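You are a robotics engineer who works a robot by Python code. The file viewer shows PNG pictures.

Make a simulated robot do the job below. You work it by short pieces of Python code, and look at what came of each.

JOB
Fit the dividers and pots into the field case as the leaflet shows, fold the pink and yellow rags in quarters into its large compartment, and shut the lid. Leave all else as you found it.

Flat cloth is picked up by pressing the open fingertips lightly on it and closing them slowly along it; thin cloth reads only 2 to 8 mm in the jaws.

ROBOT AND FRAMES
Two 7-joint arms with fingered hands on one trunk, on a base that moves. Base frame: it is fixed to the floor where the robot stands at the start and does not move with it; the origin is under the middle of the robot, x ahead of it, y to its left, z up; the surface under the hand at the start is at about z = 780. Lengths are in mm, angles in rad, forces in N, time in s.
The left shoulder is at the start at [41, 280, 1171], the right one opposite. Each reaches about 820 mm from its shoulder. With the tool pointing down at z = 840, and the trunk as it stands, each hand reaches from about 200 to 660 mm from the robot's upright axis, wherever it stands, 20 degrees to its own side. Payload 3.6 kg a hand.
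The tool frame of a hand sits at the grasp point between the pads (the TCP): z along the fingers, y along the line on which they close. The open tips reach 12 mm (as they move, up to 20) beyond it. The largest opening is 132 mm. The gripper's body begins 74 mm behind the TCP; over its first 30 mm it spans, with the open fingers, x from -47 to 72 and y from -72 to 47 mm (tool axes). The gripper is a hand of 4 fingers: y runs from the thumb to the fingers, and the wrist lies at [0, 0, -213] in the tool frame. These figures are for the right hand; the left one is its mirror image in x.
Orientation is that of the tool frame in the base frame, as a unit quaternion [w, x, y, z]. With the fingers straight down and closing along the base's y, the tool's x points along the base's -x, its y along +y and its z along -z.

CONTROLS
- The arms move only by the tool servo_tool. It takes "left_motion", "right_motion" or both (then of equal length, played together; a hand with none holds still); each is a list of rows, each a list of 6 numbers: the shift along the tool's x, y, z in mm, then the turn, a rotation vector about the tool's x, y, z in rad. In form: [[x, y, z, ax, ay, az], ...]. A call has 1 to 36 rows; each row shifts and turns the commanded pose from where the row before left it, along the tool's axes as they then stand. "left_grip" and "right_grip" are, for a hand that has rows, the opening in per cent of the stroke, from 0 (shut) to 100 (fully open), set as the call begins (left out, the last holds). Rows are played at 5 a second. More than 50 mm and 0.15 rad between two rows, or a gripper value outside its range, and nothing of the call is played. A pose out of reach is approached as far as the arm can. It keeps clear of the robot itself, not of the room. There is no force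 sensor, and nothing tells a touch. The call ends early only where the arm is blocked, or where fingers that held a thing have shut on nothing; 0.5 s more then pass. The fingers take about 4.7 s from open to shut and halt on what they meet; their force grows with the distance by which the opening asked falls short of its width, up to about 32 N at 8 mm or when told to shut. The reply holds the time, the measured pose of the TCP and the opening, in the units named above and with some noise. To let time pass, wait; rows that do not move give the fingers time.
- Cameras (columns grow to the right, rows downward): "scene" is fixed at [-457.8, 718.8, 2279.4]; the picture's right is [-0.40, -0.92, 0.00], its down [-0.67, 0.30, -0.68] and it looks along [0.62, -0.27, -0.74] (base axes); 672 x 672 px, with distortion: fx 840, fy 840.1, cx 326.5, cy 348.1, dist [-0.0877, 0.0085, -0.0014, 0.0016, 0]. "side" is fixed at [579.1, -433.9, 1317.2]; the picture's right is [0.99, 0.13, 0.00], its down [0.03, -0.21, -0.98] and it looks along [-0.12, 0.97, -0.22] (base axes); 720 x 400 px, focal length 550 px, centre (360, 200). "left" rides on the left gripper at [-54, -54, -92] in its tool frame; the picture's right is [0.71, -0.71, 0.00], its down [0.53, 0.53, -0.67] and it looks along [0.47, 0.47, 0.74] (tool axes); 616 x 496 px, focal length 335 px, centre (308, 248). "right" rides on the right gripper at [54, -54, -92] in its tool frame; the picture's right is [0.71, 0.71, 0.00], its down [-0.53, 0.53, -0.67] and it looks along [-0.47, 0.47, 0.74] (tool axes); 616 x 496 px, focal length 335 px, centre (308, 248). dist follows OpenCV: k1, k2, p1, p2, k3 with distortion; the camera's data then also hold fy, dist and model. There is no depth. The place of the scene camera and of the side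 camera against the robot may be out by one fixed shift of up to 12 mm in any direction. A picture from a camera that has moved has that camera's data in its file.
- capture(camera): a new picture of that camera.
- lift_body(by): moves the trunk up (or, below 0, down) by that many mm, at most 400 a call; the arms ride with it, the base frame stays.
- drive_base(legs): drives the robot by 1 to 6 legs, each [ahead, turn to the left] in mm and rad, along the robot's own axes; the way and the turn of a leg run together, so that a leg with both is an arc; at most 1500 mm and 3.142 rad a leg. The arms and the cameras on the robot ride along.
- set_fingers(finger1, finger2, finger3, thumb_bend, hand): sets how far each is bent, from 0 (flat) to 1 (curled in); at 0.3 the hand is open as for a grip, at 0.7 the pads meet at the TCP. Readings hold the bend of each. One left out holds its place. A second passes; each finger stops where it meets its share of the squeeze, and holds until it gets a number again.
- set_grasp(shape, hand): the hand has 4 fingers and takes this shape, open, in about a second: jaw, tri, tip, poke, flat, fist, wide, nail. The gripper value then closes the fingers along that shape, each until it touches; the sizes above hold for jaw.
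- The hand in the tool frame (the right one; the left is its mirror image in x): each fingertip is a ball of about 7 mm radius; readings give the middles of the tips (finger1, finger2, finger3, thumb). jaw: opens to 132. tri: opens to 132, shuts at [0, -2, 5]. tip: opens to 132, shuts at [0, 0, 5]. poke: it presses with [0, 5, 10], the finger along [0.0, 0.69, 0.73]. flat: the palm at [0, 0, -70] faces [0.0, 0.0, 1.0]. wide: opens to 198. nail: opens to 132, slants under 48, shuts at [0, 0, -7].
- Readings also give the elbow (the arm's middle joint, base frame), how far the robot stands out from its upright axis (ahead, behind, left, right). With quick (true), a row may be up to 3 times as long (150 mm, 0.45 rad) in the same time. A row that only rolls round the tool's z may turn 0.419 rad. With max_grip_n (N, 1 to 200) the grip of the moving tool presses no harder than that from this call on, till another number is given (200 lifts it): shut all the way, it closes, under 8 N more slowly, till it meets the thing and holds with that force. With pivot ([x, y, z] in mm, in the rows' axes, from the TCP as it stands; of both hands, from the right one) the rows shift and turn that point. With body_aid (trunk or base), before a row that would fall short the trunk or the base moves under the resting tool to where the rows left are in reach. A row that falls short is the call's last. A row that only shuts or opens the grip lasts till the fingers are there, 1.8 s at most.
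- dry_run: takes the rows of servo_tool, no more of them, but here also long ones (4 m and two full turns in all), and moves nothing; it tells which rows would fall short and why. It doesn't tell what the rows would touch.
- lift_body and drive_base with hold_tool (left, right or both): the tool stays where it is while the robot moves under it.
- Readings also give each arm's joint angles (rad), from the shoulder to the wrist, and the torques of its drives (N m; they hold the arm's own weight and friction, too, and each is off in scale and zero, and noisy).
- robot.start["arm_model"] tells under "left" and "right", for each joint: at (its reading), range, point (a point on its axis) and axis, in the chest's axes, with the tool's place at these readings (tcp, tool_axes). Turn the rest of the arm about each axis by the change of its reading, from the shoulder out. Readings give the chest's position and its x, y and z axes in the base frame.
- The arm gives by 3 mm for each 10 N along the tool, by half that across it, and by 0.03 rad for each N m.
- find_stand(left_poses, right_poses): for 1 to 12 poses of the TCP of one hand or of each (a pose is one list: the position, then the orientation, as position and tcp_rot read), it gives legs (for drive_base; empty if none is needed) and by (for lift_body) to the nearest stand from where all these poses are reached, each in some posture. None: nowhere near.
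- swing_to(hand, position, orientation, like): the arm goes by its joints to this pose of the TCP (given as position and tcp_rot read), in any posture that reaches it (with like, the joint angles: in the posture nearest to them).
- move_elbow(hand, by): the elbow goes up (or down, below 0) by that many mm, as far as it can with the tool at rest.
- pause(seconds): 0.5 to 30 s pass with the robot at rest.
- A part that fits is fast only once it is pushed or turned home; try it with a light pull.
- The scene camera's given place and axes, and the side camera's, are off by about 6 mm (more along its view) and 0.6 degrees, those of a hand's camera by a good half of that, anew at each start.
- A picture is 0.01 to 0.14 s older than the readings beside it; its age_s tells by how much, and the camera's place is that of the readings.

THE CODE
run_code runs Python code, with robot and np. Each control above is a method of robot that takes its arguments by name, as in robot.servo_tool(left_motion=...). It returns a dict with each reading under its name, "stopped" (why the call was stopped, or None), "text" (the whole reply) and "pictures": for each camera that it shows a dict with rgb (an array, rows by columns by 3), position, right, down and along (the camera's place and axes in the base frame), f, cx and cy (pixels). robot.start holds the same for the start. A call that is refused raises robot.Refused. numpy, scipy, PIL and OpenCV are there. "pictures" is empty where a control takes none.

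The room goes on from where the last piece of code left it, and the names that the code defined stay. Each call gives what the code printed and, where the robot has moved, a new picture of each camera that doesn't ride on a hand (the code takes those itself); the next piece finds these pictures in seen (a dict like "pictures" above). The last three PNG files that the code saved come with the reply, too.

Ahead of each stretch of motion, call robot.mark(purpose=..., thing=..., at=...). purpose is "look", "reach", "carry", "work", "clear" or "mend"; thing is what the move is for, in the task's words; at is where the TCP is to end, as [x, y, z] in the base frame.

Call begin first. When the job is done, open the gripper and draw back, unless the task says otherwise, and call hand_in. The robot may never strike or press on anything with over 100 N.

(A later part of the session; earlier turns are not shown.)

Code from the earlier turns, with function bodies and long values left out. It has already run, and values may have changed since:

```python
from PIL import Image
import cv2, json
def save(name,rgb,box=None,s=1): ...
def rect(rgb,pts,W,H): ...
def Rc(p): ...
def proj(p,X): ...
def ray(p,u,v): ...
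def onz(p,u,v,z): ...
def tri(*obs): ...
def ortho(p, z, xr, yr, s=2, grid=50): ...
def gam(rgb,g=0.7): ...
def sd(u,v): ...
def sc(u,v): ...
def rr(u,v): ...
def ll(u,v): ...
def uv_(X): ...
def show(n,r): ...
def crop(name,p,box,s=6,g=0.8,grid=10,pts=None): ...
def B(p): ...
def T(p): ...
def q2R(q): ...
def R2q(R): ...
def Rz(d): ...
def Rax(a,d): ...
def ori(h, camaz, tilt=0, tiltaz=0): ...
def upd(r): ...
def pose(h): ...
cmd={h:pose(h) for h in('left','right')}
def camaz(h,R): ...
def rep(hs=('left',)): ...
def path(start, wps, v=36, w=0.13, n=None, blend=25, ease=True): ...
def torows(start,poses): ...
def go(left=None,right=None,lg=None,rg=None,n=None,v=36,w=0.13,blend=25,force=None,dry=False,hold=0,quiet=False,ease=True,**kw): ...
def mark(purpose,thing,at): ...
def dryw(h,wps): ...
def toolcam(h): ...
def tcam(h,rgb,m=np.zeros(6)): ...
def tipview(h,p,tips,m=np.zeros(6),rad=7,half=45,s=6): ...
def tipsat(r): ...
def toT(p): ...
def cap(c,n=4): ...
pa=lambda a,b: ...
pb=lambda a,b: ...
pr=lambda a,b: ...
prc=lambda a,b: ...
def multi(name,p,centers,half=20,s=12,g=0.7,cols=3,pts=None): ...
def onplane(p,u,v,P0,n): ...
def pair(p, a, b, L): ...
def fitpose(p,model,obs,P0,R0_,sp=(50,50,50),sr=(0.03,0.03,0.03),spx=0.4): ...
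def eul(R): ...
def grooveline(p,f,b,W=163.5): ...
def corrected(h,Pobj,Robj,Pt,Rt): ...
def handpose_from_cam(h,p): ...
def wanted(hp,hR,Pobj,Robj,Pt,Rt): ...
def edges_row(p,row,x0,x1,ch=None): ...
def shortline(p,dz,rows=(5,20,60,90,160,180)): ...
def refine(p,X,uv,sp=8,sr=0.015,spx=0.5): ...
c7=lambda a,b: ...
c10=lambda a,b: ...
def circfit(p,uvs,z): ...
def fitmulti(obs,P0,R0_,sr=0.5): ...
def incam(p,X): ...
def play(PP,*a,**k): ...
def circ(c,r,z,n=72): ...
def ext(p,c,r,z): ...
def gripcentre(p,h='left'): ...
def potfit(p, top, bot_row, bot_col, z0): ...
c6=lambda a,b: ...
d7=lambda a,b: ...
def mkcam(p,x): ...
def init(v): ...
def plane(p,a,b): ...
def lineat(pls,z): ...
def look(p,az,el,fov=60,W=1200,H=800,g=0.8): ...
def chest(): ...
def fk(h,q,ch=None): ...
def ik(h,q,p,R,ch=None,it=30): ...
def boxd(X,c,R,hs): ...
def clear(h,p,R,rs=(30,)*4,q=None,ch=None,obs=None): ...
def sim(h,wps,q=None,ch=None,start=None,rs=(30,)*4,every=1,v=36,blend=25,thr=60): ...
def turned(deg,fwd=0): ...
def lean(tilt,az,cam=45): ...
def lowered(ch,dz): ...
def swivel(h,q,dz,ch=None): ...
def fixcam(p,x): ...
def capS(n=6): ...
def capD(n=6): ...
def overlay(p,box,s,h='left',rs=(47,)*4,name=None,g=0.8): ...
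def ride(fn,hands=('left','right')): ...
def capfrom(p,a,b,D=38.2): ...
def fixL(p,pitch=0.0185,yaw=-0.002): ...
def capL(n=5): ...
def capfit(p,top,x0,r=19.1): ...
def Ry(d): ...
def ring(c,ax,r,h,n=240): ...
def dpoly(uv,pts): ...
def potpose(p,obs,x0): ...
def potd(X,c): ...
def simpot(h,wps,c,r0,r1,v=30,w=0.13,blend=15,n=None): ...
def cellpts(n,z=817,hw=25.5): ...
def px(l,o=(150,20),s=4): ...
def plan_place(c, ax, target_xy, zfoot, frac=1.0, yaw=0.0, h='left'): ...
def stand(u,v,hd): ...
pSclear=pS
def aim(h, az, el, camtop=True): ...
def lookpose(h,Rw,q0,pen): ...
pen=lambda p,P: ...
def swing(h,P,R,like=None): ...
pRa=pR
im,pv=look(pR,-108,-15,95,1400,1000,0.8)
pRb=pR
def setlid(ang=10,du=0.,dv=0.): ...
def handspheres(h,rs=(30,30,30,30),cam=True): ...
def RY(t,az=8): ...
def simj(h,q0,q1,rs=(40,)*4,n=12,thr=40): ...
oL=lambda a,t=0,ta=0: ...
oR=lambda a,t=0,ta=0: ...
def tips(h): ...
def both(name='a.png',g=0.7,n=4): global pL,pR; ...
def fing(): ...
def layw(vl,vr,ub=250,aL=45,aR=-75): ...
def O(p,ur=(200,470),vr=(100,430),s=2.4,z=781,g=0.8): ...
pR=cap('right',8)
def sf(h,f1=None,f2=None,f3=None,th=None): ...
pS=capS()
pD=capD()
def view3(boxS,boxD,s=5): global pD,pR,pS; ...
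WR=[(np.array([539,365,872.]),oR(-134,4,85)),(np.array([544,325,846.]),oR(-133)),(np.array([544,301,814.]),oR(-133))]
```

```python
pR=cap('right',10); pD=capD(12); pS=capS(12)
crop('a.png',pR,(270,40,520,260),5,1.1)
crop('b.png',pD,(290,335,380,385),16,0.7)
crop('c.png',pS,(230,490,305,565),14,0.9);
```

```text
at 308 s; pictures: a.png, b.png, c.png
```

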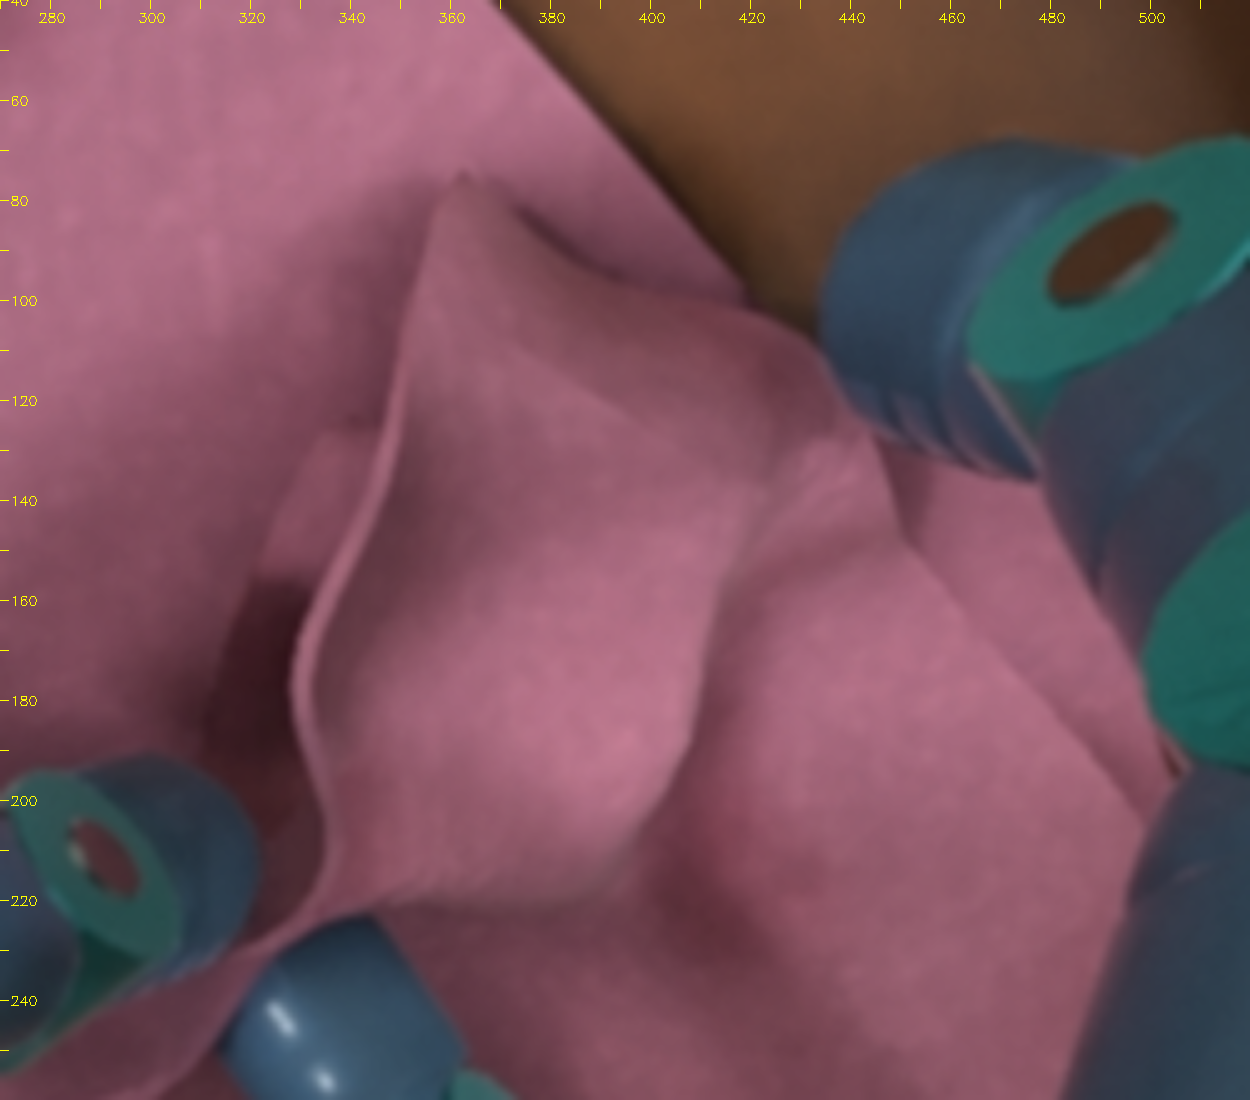

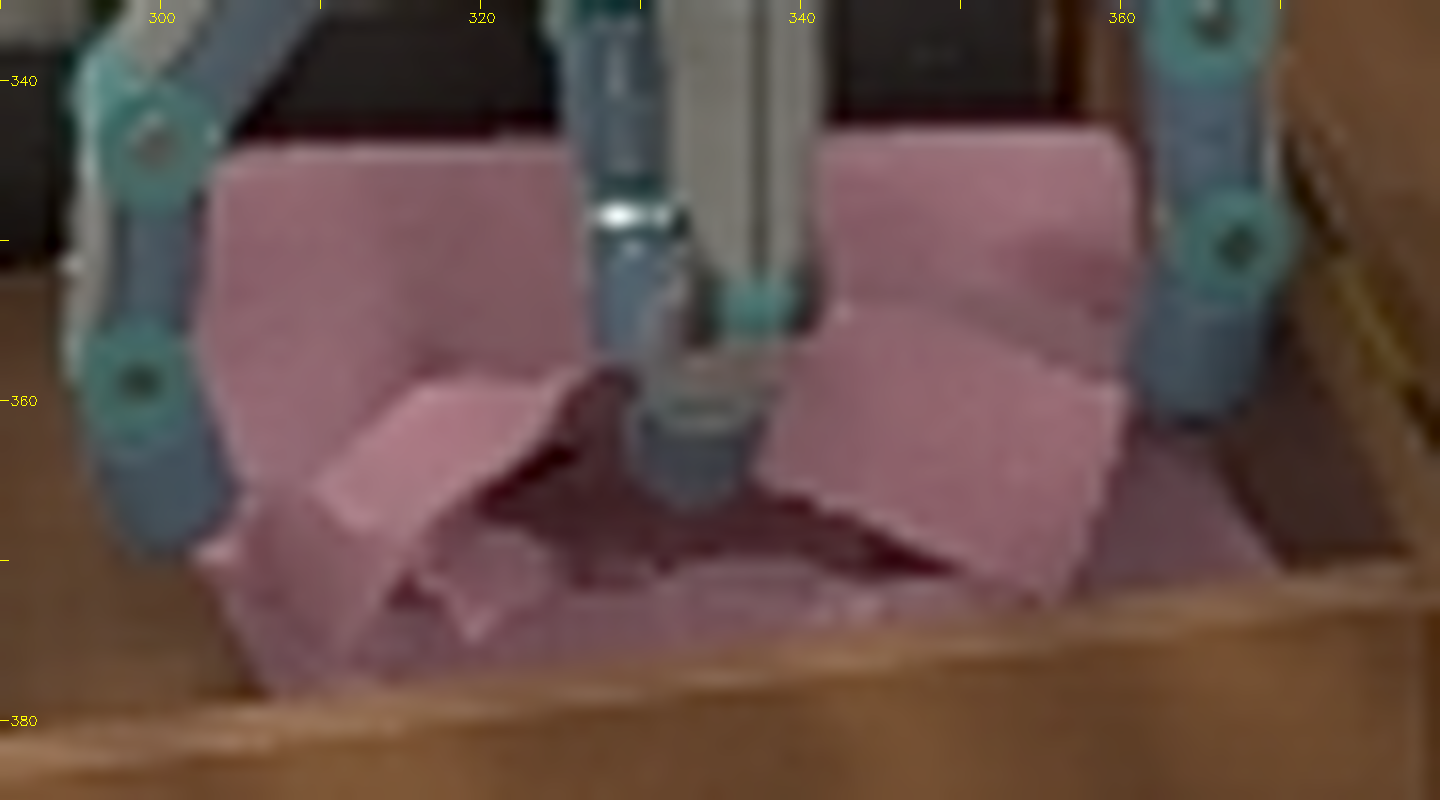

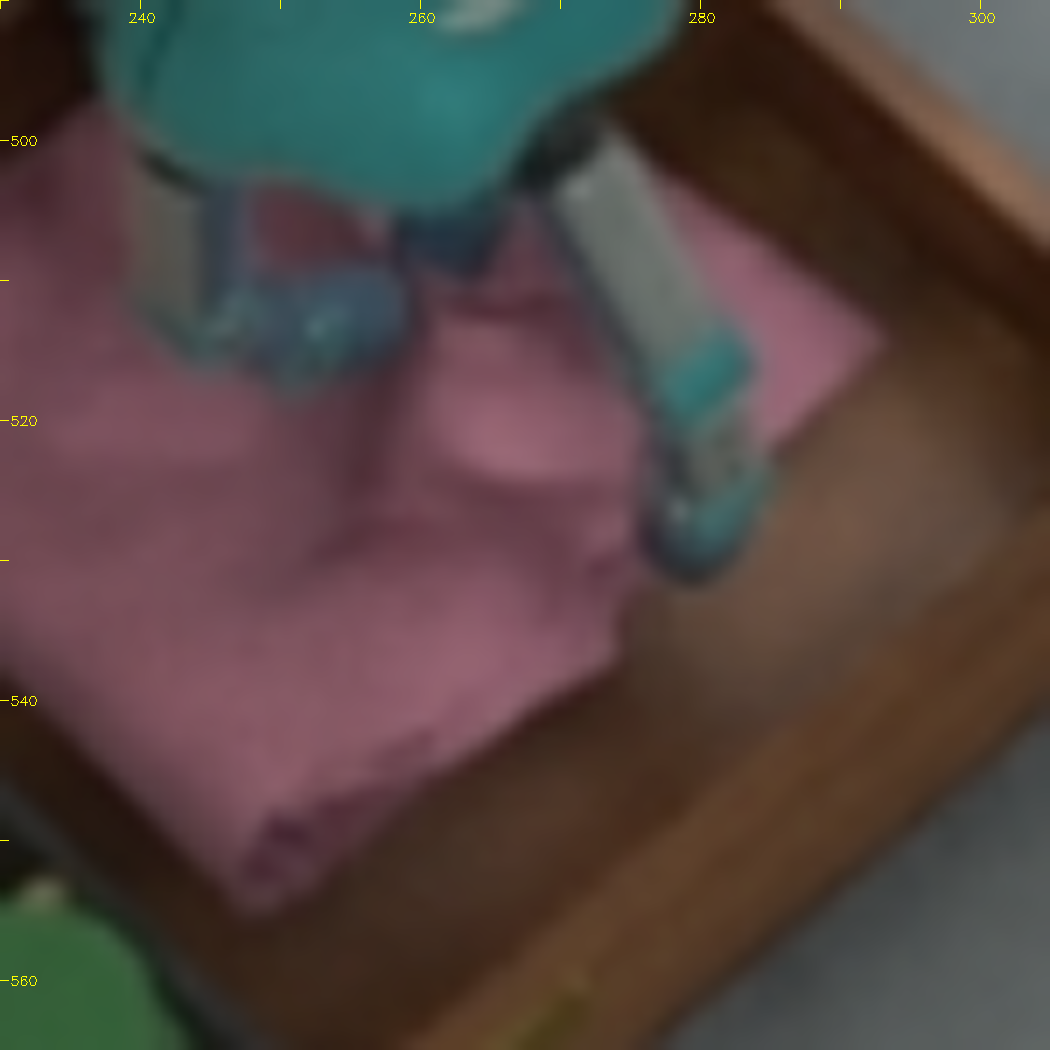

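```python
r=go(right=[(np.array([544,291,812.]),oR(-133)),(np.array([545,289,801.]),oR(-133))],n=5,blend=4); fing()
sf('right',None,0.675,None,0.55)
r=go(right=[cmd['right']],n=2); fing()
view3((180,440,330,590),(255,250,405,400))
Image.fromarray(np.hstack([O(pS,(430,650),(210,440),3.2,795),O(pR,(430,650),(210,440),3.2,795)])).save('c.png')
```

```text
right T [544.9 290.2 805.2] az -133.2 z [0.001, 0.004, -1.0] w 43.1 err [-0.1  1.2  4.2] 0.005 j [1.43, 0.37, -1.62, 1.16, 1.59, -1.18, -0.15] elb [ 482.6   27.6 1127.8]
t 309.8 stopped None
left [[-23.5, 0.5, 5.2], [0.1, 22.7, 5.3], [22.7, -0.5, 5.1], [0.0, -23.2, 5.7]] [8.7, 4.3, 4.2, -0.6, -0.0, -0.0, 0.0]
right [[58.3, -0.1, 4.4], [0.0, 9.0, 2.7], [-56.0, 0.3, 5.6], [-0.4, -4.9, 2.7]] [11.0, 3.5, 3.6, -1.6, -0.4, 0.3, 0.2]
right [0.39, 0.69, 0.41, 0.56] [[58.3, -0.1, 4.4], [-0.3, 10.5, 3.9], [-55.3, 0.0, 4.1], [0.1, -31.1, 5.0]] 50.7 fingers None t 311.1
right T [544.4 290.1 805. ] az -133.1 z [0.001, 0.004, -1.0] w 50.7 err [-0.6  1.1  4. ] 0.004 j [1.43, 0.37, -1.62, 1.16, 1.59, -1.18, -0.15] elb [ 482.6   27.6 1127.8]
t 312.0 stopped None
left [[-23.5, 0.5, 5.2], [0.1, 22.7, 5.3], [22.7, -0.5, 5.1], [0.0, -23.2, 5.7]] [8.6, 4.3, 4.2, -0.4, 0.0, -0.0, 0.0]
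right [[58.3, -0.1, 4.4], [-0.3, 10.5, 3.9], [-58.0, -0.3, 6.0], [0.1, -31.1, 5.0]] [10.9, 3.8, 3.5, -2.2, -0.3, 0.1, 0.2]
at 312 s; pictures: scene, side, b.png, a.png, c.png
```

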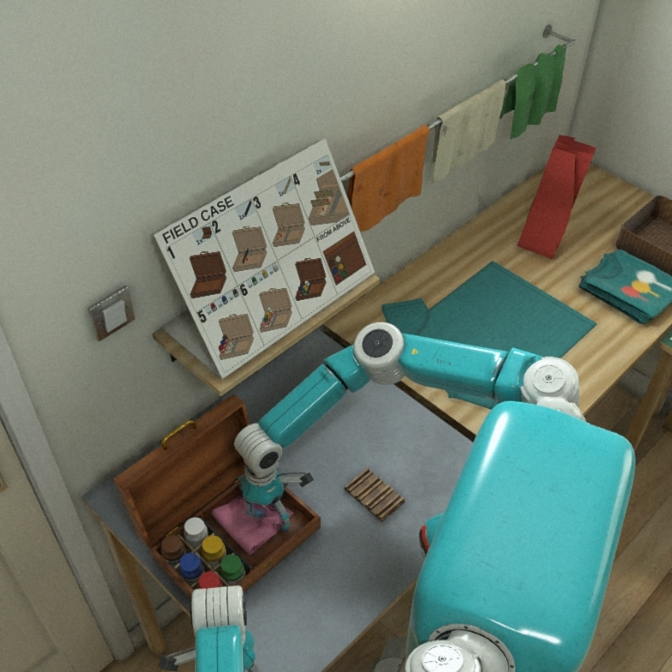

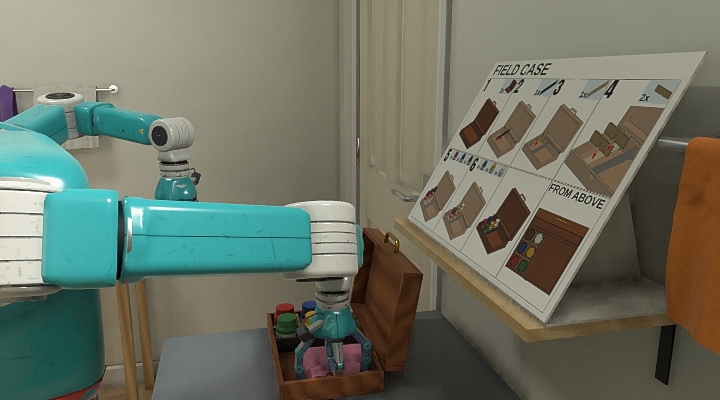

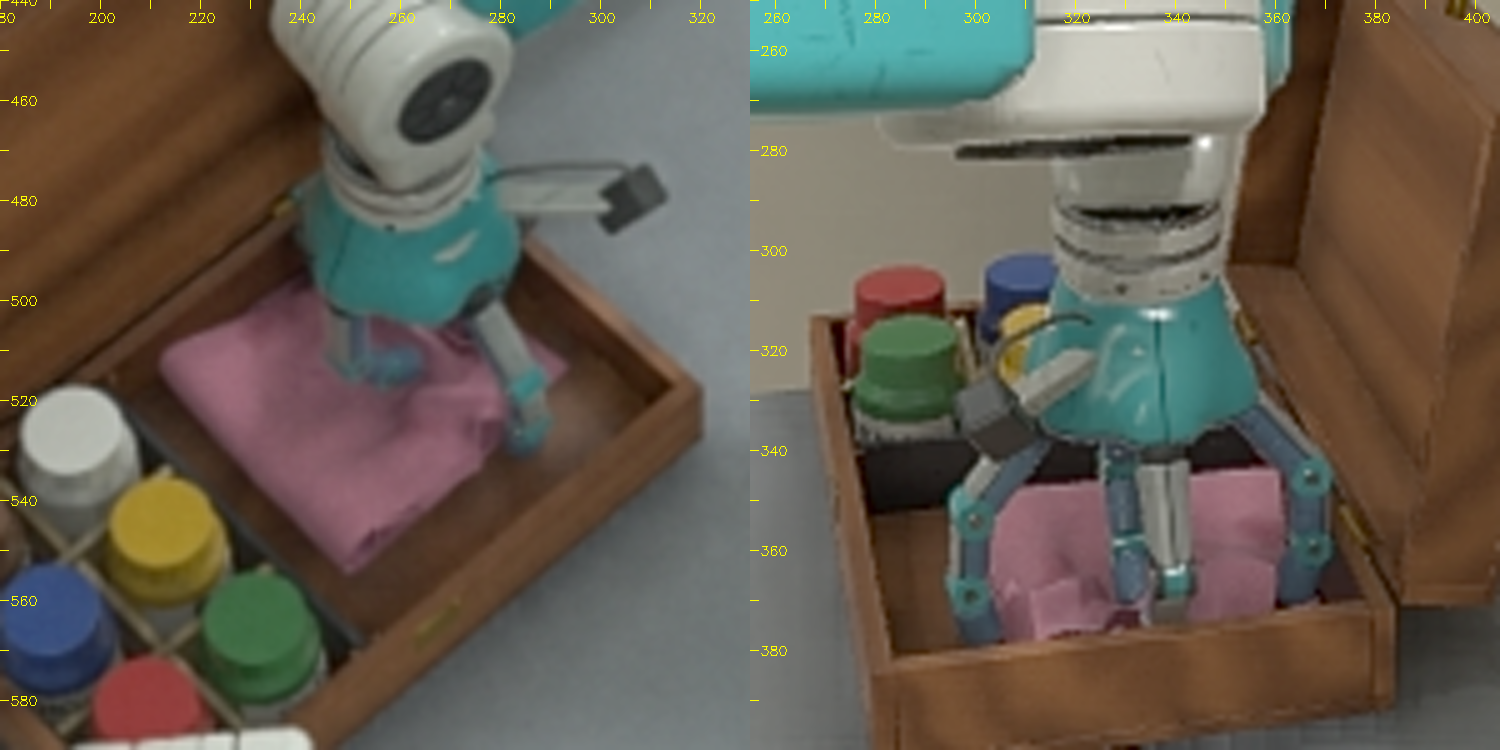

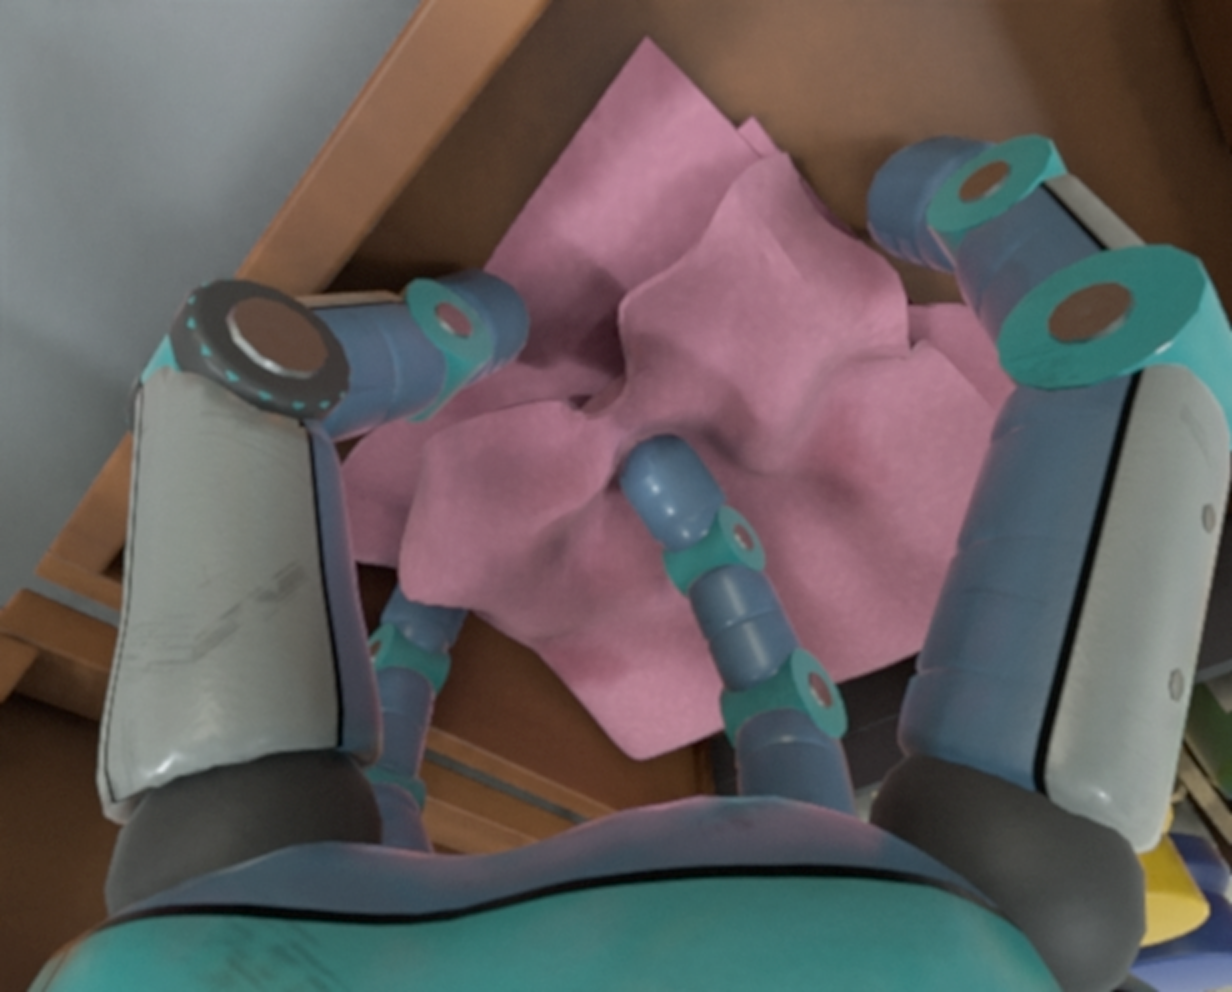

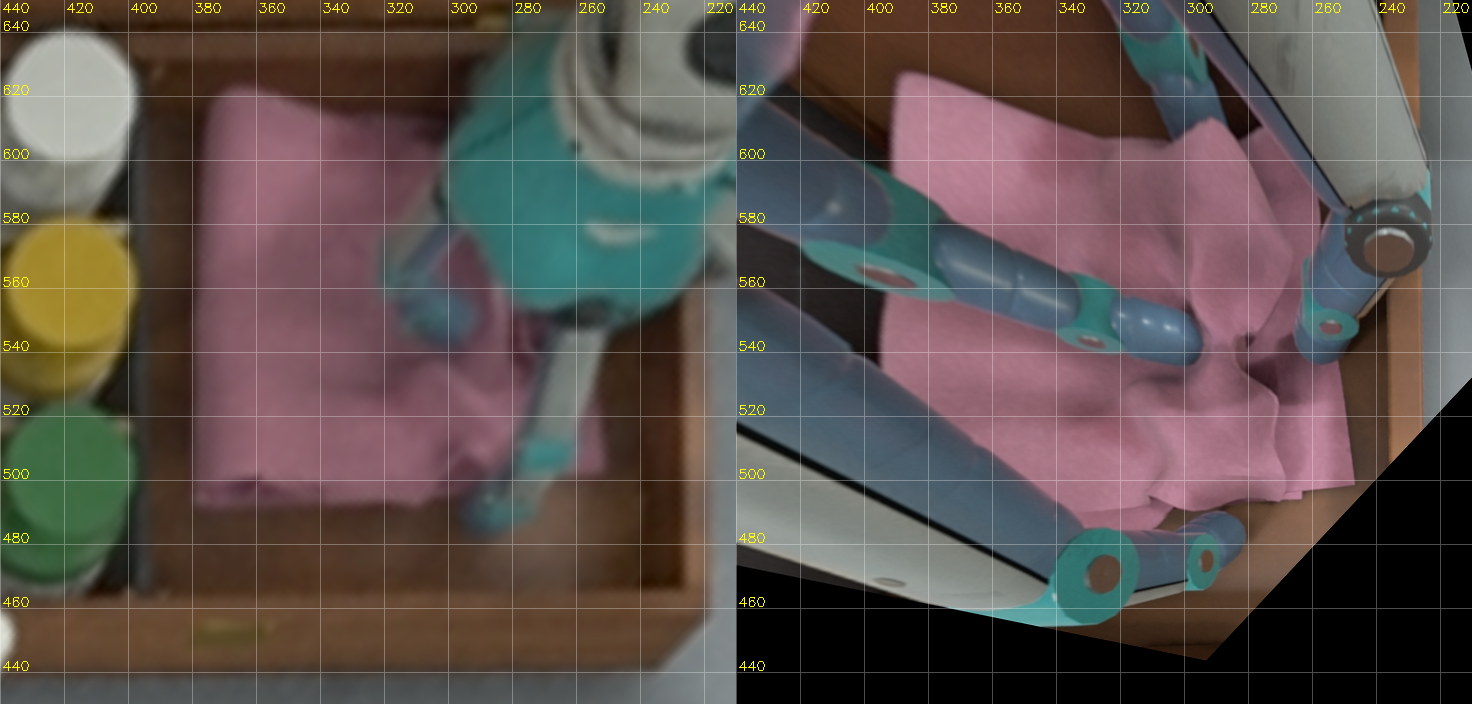

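```python
mark('clear','pink rag',(505,270,925))
r=go(right=[(np.array([539,290,822.]),oR(-133)),(np.array([532,288,860.]),oR(-133)),(np.array([505,270,925.]),oR(-133))],v=20,blend=10); fing()
view3((180,440,330,590),(255,250,405,400))
Image.fromarray(np.hstack([O(pS,(430,650),(210,440),3.2,795),O(pR,(430,650),(210,440),3.2,795)])).save('c.png')
```

```text
right T [506.1 270.  928.7] az -133.1 z [-0.001, 0.004, -1.0] w 50.7 err [ 1.1 -0.   3.7] 0.005 j [1.62, 0.58, -1.53, 1.55, 1.68, -1.33, 0.04] elb [ 498.6  -13.1 1209.1]
t 314.4 stopped None
left [[-23.5, 0.5, 5.2], [0.1, 22.7, 5.3], [22.7, -0.5, 5.1], [0.0, -23.2, 5.7]] [8.7, 4.4, 4.3, -0.4, -0.0, -0.0, 0.0]
right [[58.3, -0.1, 4.4], [0.4, 11.0, 5.4], [-58.4, 0.5, 5.6], [0.1, -31.1, 5.0]] [10.6, 2.8, 4.6, -1.0, 0.2, -0.1, 0.1]
at 314 s; pictures: scene, side, b.png, a.png, c.png
```

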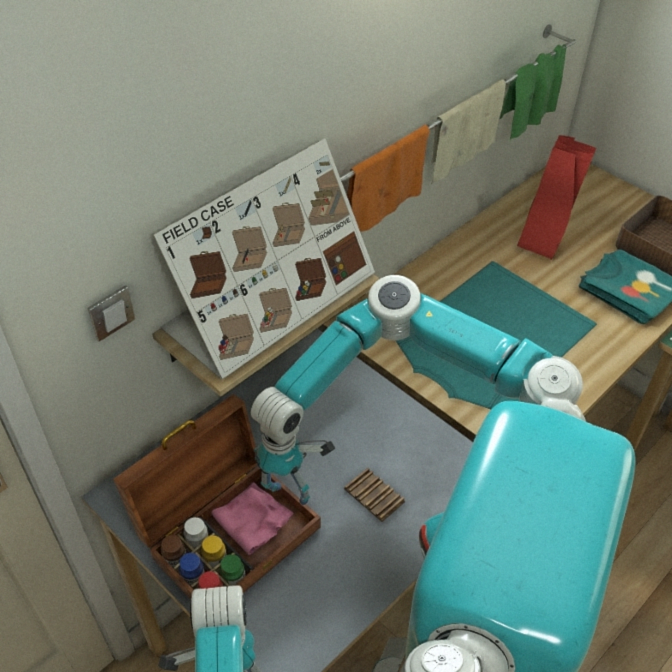

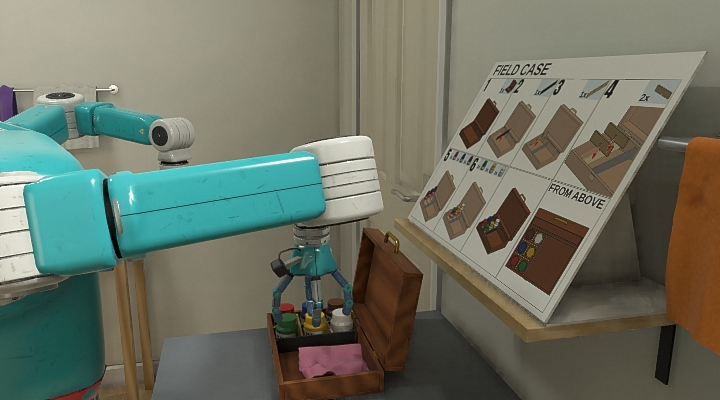

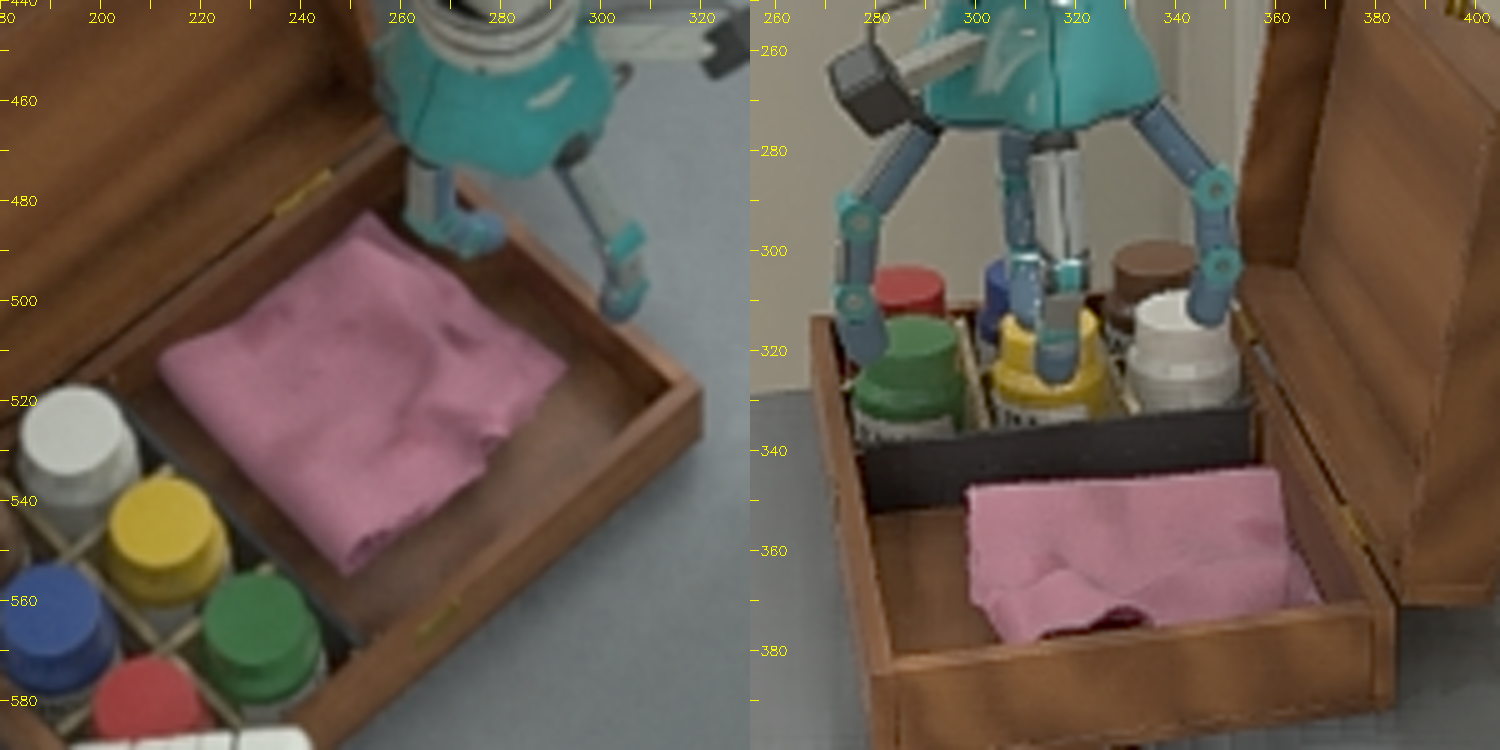

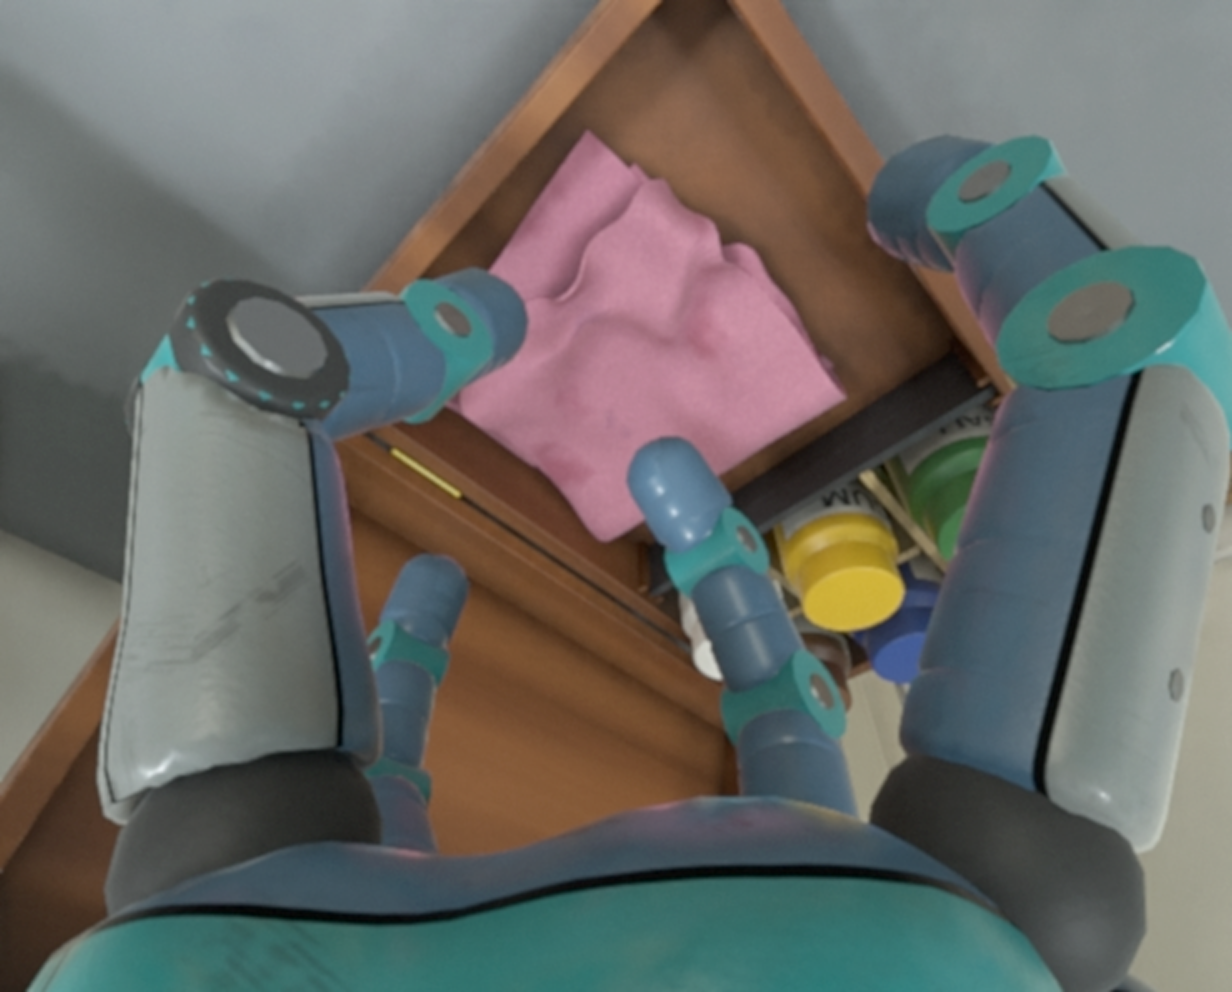

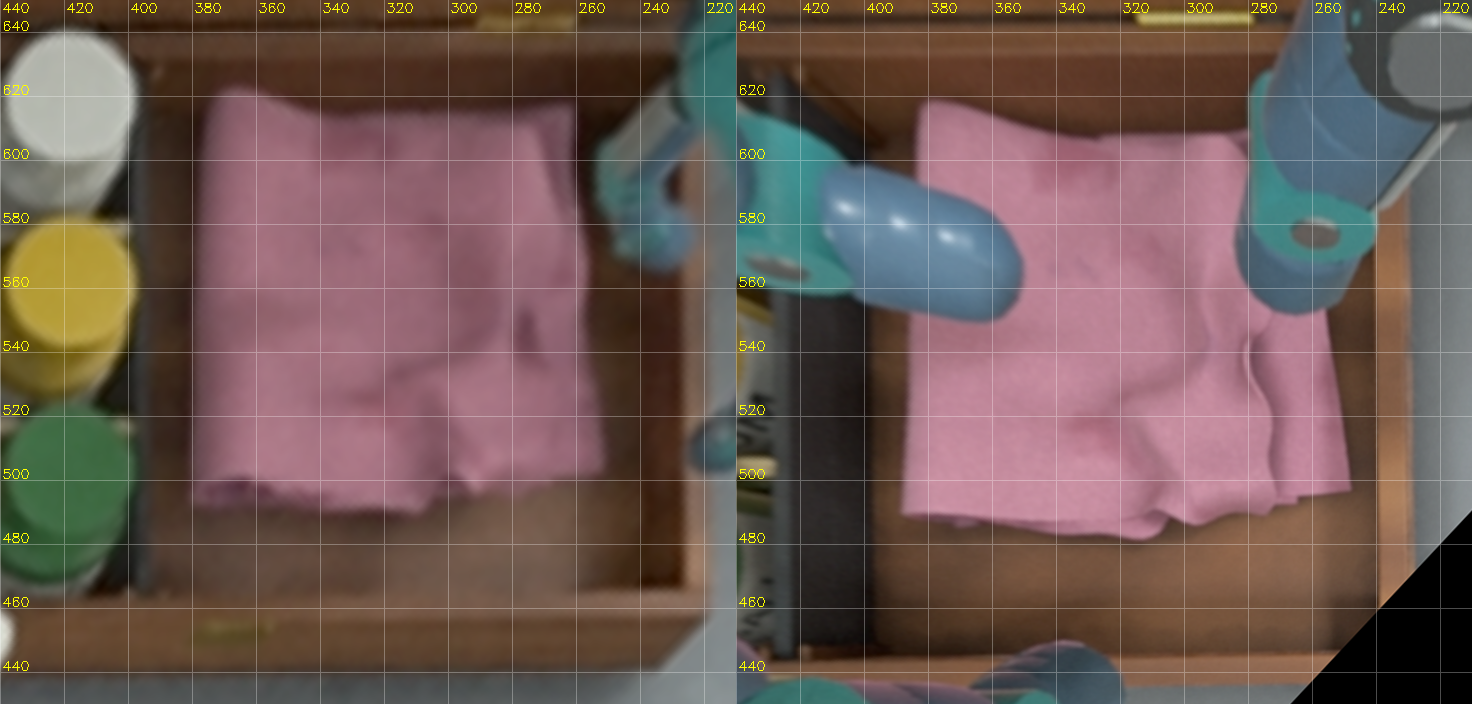

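```python
for n,p in (('a.png',pRa),('b.png',pRb)):
    Image.fromarray(cv2.resize(gam(p['rgb'],0.7),None,fx=2,fy=2,interpolation=cv2.INTER_CUBIC)).save(n)
    print(p['position'].round(),np.round(p['along'],2))
Image.fromarray(np.hstack([pv['rgb'][:800] if isinstance(pv,dict) else pv])).save('c.png')
```

```text
[ 268. -387. 1105.] [-0.3 -0.9 -0. ]
[ 102. -557. 1104.] [-0.8 -0.6 -0. ]
at 314 s; pictures: a.png, b.png, c.png
```

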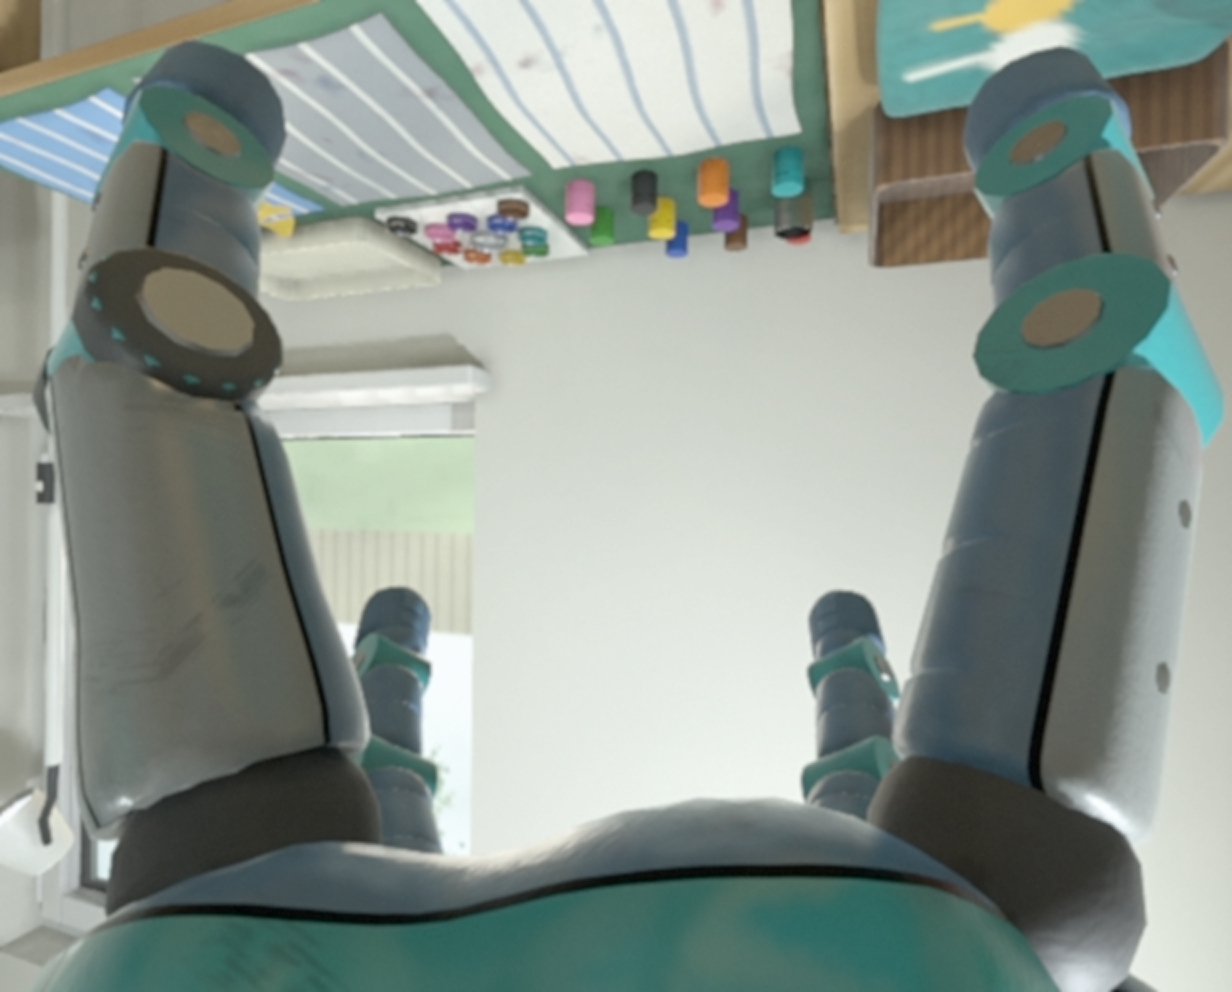

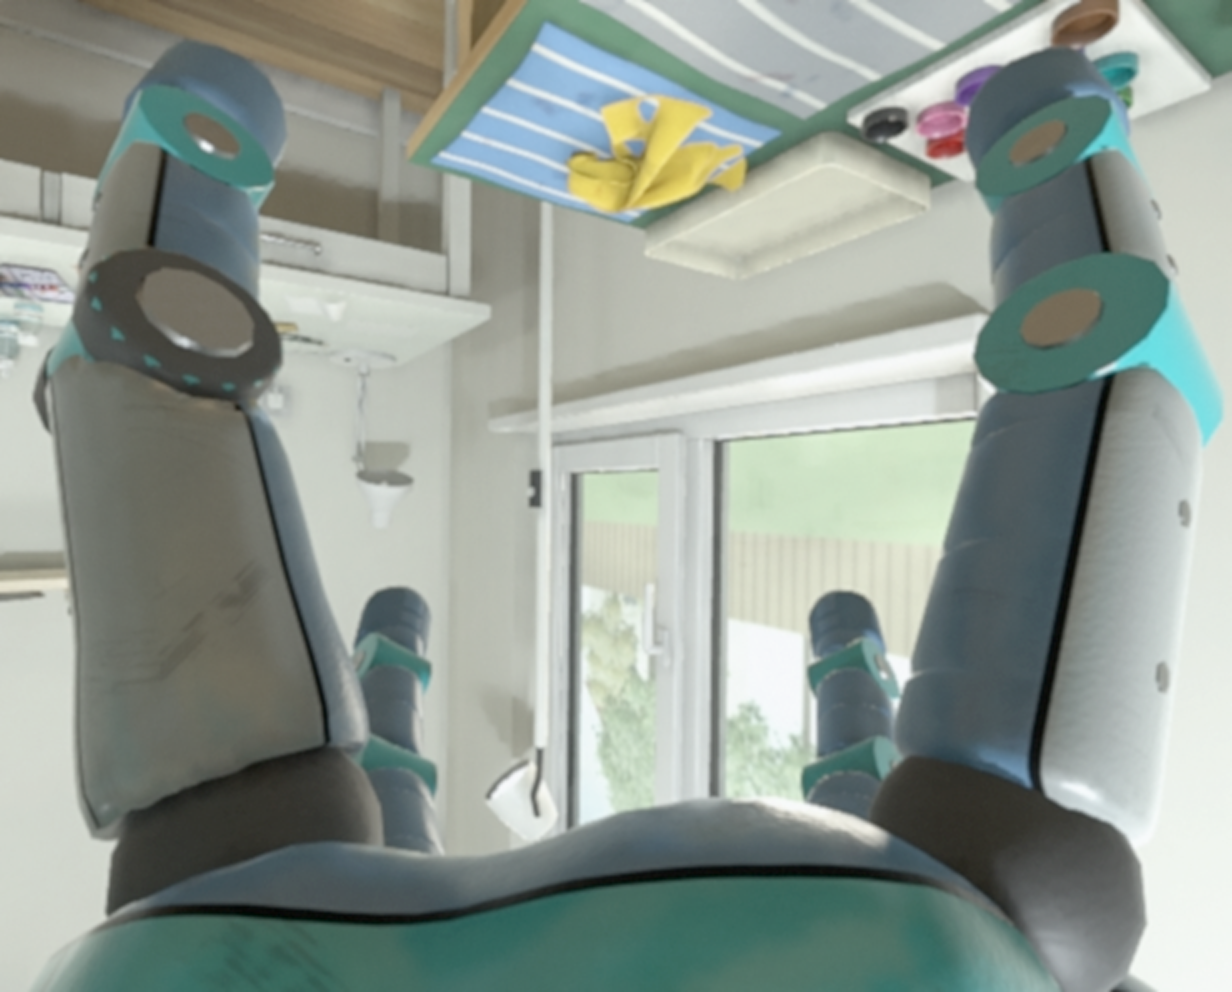

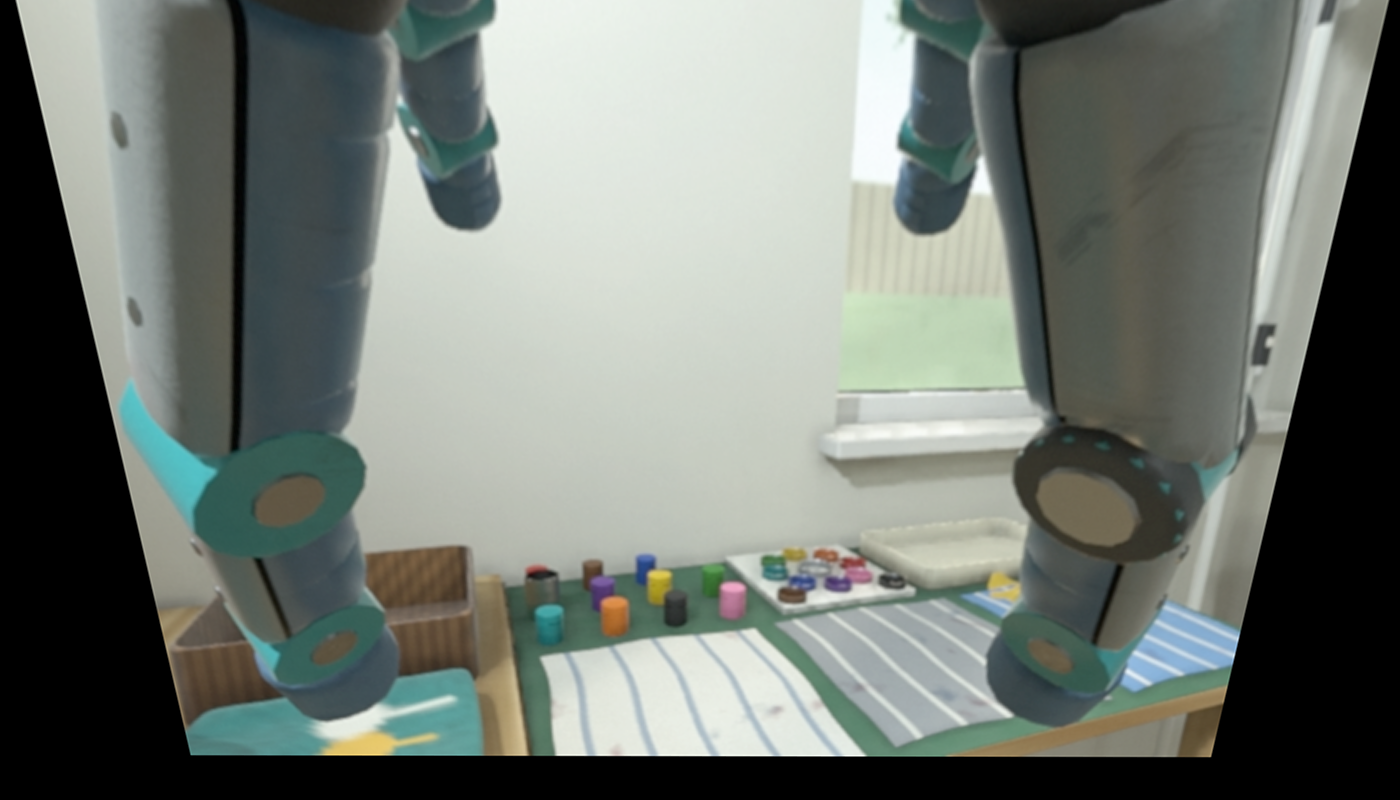

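```python
def O2(p,z,ur,vr,s): return ortho(dict(p,rgb=gam(p['rgb'],0.8)),z,ur,vr,s,100)
Image.fromarray(np.hstack([O2(pRb,780,(-800,400),(-1400,-600),0.9),O2(pRa,780,(-800,400),(-1400,-600),0.9)])).save('a.png')
im,cam=look(pRb,-140,-25,50,1400,800,0.8); Image.fromarray(im).save('b.png')
# common features
for n,a,b in [('black pot',(200.5,112.5),(442,62)),('brown',(256,104),(542,10)),('gray corner',(262,88),None),('palette corner',(188,105),(424,58))]:
    if b: print(n,tri((pRa,*a),(pRb,*b)))
Image.fromarray(O2(pSclear,780,(-300,900),(-1400,600),0.7)).save('c.png')
```

```text
black pot (array([ -263.7, -1126.7,   750.2]), [3.1, 3.1])
brown (array([  -89.8, -1097.6,   764.5]), [3.2, 3.2])
palette corner (array([ -302.4, -1126.5,   725.2]), [2.7, 2.7])
at 314 s; pictures: a.png, b.png, c.png
```

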